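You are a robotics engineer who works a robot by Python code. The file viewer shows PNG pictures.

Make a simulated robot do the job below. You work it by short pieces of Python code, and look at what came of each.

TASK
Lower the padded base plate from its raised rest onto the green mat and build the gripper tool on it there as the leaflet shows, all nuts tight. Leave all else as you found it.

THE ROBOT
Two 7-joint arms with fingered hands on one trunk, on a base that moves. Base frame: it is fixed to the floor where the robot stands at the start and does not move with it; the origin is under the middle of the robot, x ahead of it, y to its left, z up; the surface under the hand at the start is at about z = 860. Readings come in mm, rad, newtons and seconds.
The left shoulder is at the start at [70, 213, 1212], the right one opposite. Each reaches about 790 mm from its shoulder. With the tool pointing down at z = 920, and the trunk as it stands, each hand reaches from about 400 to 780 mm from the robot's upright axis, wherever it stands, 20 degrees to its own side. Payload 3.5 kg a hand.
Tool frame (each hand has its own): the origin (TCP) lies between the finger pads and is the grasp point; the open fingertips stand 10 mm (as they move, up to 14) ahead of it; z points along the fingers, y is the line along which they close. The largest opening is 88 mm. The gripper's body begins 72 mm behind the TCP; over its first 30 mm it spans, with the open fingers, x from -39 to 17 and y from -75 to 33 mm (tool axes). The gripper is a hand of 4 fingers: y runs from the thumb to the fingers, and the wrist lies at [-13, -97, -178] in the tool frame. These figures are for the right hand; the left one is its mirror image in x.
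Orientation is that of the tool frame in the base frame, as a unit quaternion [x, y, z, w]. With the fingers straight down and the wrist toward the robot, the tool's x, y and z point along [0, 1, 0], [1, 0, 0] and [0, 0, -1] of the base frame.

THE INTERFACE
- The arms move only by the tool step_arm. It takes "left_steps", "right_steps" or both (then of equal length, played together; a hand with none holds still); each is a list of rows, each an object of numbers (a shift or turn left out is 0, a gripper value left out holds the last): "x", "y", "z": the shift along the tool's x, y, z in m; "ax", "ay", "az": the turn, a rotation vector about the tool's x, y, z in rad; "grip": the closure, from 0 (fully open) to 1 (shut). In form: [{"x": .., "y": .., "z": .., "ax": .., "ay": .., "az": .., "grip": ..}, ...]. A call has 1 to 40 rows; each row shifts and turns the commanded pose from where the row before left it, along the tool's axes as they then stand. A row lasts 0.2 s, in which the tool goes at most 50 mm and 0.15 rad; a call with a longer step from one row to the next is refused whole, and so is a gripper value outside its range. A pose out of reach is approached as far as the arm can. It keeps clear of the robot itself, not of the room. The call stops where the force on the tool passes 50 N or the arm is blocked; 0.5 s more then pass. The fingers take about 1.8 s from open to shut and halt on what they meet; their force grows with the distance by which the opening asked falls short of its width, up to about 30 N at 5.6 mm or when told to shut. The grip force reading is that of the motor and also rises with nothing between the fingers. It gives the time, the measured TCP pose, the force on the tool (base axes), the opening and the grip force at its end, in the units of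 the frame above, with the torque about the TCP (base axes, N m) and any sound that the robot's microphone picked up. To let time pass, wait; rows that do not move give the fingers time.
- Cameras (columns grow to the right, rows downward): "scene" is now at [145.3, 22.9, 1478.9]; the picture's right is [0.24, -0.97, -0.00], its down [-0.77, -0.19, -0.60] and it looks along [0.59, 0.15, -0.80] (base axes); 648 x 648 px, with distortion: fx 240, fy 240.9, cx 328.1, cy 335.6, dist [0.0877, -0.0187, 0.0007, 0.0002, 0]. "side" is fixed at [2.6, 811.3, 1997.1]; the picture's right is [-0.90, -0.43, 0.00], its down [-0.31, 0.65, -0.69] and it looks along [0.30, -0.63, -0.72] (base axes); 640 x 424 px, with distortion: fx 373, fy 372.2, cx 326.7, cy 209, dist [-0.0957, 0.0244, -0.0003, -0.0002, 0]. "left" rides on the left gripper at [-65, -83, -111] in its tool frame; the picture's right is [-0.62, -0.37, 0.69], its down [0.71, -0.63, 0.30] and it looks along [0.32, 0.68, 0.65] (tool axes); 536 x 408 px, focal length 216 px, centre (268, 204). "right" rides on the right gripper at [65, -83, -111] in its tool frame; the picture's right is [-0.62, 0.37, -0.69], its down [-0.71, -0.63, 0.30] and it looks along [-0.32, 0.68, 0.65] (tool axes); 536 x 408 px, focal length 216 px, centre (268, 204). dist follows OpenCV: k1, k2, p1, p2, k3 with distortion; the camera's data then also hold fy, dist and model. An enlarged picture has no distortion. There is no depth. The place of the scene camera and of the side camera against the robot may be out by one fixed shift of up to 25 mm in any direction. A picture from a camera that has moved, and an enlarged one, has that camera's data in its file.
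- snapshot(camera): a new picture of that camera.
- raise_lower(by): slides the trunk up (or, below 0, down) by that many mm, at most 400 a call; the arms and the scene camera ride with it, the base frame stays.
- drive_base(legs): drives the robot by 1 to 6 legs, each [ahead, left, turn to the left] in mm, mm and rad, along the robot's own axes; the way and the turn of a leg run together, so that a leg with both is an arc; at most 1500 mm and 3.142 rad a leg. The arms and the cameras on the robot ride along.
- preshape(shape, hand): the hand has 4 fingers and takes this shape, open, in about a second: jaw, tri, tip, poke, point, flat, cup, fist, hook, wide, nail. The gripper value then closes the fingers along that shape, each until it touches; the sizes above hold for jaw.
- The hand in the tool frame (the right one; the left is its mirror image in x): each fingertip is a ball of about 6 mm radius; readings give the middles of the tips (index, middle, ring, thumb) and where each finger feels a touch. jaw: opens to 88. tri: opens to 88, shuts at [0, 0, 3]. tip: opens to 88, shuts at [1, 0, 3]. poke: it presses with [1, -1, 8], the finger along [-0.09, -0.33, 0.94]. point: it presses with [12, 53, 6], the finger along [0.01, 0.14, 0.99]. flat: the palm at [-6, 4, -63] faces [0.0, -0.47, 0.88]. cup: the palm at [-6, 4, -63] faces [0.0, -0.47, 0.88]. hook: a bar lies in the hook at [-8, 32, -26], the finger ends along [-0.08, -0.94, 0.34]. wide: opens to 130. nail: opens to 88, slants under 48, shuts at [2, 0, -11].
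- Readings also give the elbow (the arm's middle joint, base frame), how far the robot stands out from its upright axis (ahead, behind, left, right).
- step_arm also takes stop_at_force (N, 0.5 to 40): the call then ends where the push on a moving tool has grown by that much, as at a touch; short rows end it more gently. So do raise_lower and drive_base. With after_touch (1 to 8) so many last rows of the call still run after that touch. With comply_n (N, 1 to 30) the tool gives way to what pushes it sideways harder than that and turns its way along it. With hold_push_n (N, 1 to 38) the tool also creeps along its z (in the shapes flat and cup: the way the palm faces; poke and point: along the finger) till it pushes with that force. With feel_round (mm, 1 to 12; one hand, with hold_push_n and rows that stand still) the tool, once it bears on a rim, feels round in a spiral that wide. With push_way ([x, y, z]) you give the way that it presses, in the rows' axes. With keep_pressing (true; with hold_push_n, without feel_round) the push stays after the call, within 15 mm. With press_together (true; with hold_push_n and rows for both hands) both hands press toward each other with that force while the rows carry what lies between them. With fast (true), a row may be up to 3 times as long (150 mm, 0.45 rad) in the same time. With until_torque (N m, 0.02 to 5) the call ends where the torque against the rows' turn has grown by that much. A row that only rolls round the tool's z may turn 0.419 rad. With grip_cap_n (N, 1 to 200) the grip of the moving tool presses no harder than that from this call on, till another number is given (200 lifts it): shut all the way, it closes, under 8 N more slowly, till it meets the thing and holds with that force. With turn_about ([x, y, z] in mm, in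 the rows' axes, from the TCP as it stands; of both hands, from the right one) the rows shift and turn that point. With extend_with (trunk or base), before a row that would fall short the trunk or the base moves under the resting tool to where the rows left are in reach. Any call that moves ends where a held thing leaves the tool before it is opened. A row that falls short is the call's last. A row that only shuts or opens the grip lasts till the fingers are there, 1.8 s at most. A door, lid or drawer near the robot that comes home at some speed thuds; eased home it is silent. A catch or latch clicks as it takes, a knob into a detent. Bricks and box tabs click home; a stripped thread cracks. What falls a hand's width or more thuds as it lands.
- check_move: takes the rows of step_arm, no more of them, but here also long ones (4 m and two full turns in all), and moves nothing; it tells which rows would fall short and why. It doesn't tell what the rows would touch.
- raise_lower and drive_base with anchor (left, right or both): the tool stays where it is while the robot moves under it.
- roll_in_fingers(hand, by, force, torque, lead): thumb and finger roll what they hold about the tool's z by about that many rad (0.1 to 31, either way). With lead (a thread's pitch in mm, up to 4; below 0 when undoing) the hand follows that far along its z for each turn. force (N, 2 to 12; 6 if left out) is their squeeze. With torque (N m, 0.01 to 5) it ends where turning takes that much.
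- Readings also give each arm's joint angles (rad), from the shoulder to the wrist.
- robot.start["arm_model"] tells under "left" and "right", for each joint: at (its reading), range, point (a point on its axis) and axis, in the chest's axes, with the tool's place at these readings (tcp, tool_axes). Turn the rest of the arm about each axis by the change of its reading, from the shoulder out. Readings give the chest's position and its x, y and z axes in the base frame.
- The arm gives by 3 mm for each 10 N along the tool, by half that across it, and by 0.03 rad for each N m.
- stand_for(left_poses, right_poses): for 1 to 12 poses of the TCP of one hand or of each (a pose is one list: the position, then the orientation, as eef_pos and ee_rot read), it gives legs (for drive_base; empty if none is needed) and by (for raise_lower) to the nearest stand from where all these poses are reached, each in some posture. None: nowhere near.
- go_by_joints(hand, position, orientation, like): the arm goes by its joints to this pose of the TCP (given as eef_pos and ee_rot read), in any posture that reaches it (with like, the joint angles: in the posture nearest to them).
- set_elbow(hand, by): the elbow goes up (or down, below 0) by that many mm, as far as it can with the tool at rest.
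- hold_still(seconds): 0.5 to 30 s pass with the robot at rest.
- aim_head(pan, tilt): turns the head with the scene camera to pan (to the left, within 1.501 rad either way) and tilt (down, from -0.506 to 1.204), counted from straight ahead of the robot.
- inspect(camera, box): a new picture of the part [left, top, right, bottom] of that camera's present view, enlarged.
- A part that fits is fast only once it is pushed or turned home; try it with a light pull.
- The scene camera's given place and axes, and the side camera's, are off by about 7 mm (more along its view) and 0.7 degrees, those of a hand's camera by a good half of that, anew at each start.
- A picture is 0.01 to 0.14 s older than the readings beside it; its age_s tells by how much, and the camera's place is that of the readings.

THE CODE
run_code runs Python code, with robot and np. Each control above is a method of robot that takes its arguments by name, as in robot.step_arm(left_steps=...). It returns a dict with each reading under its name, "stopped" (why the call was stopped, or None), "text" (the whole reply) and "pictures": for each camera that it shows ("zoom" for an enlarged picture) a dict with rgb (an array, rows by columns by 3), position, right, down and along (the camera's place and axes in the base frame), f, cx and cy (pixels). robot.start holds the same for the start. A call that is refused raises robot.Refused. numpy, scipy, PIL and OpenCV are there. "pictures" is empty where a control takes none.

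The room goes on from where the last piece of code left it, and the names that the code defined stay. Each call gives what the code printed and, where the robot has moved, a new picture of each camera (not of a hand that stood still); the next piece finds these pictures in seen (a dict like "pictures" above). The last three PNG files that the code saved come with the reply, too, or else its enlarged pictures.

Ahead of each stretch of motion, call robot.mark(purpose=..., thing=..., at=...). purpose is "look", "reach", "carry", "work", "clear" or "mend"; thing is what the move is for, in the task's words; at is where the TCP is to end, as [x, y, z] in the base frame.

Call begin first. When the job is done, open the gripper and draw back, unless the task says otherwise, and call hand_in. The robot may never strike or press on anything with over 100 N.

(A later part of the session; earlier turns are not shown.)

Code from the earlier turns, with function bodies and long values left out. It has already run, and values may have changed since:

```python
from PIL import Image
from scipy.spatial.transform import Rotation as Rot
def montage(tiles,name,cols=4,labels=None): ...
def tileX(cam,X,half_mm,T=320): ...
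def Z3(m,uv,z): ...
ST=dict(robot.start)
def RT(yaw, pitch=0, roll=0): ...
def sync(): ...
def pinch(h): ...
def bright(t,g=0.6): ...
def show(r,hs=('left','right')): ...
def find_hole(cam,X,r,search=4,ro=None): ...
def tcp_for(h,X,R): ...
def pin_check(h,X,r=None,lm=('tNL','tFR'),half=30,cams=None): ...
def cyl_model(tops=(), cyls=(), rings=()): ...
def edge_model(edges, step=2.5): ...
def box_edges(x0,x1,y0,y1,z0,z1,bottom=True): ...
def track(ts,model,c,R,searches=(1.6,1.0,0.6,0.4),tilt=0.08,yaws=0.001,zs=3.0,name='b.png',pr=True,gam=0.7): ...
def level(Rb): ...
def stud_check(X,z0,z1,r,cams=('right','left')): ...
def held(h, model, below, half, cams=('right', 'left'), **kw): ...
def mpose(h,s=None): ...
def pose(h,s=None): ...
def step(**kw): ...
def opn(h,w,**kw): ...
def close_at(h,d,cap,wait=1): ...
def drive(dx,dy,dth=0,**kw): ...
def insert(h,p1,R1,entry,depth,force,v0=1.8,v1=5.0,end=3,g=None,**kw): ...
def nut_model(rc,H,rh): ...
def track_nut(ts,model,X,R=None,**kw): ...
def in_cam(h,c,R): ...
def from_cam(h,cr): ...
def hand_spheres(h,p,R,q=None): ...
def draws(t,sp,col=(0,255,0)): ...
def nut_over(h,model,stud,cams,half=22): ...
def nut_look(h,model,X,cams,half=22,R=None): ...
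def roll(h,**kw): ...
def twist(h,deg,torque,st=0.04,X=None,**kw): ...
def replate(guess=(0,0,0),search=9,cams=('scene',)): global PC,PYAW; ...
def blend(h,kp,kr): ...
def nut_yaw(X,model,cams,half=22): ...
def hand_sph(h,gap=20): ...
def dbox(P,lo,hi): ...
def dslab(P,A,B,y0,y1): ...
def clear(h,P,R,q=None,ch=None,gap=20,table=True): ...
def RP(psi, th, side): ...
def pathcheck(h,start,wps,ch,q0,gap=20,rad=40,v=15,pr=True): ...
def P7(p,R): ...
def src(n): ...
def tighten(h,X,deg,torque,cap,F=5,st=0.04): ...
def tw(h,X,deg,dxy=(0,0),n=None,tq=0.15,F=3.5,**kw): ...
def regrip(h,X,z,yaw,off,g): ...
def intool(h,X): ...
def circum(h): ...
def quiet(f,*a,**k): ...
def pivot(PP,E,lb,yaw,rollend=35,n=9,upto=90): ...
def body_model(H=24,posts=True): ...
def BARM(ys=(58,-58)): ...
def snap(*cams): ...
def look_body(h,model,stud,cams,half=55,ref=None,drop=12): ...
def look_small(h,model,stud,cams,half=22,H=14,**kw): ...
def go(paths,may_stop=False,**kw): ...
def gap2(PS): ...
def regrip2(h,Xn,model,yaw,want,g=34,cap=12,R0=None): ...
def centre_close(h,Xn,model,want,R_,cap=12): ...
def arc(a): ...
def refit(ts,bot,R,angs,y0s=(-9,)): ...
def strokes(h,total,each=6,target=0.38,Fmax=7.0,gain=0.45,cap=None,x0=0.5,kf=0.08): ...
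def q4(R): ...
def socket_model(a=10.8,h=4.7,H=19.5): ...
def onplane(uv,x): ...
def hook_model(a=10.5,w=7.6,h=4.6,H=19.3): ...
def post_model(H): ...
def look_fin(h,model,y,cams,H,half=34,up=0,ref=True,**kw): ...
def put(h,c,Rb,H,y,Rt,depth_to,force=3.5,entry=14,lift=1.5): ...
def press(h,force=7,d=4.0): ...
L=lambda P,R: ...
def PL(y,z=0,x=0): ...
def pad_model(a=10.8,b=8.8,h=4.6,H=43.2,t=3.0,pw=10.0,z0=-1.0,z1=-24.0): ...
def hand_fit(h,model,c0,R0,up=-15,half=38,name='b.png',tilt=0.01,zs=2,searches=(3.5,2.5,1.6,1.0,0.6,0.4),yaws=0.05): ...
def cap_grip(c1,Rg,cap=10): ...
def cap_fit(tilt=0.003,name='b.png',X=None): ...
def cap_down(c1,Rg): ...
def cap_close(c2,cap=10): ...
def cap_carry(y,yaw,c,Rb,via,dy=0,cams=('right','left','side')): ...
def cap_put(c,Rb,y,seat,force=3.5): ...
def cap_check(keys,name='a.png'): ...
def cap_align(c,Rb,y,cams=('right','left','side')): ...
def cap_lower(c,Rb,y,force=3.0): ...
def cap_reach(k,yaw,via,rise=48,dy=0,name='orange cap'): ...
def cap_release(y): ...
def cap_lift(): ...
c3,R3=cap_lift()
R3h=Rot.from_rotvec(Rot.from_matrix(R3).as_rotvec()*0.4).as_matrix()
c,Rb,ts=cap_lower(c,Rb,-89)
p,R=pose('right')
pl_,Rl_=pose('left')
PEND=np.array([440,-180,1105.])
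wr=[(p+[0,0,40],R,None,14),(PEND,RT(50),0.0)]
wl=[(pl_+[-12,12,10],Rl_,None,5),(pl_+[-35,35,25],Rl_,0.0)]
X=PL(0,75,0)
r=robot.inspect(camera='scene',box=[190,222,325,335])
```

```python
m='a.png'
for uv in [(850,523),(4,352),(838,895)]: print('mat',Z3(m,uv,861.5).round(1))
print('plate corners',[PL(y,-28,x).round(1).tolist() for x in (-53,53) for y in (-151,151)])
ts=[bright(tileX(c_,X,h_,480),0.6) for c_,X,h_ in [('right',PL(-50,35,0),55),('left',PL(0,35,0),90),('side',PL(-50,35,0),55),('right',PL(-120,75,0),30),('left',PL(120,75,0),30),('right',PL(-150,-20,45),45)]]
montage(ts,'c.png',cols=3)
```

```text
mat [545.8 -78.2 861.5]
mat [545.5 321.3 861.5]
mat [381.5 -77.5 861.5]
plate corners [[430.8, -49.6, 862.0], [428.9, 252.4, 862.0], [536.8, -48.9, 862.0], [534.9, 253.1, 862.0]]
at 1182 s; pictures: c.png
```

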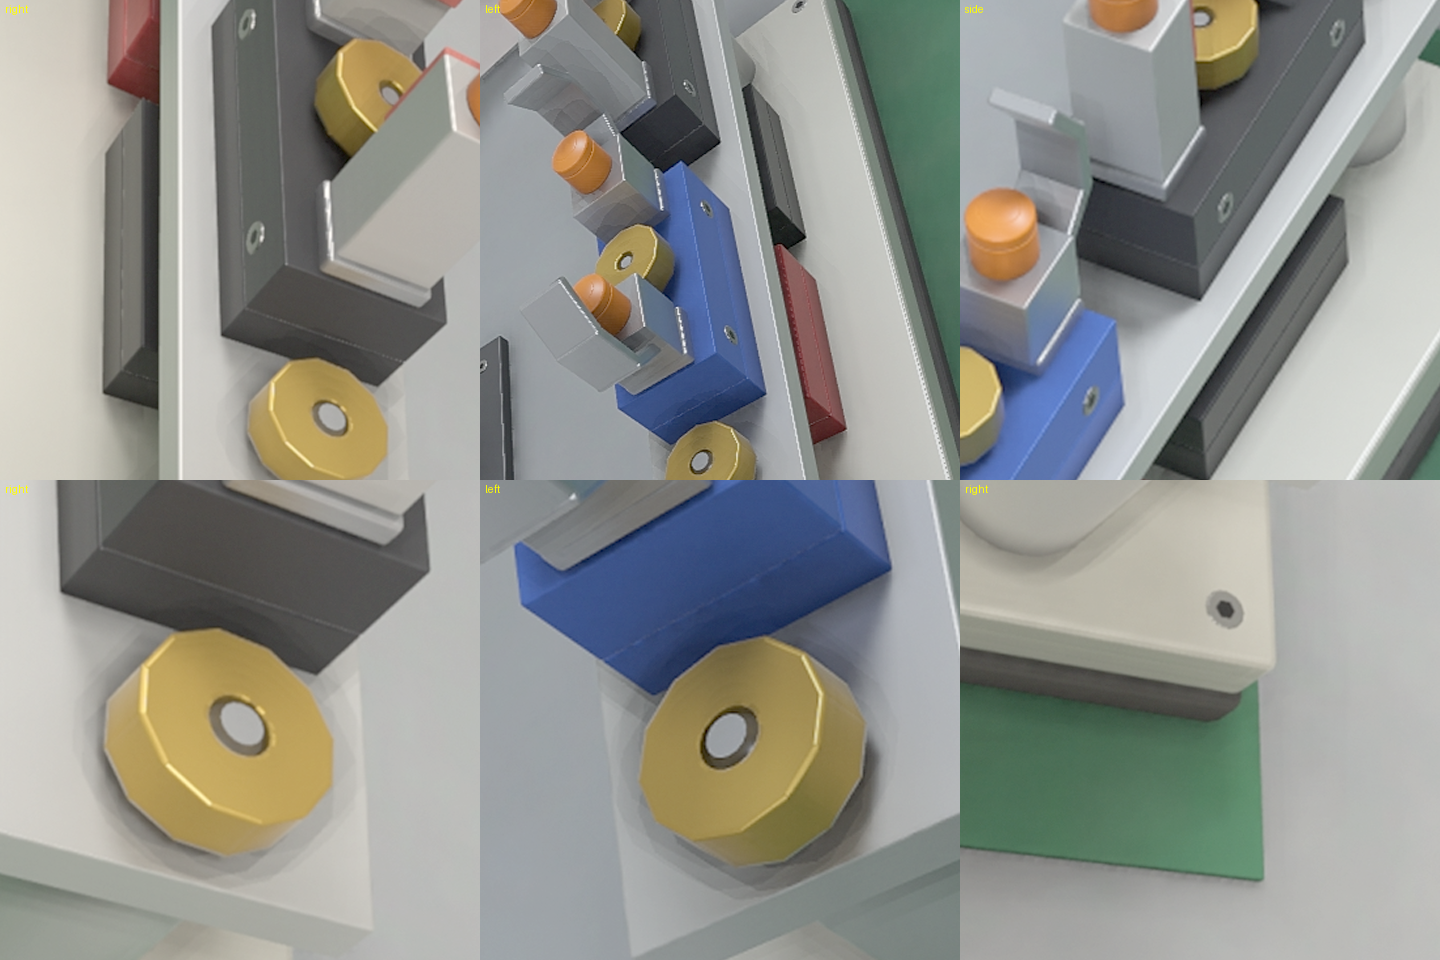

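Request:
hand_in()

```text
Handed in.
```

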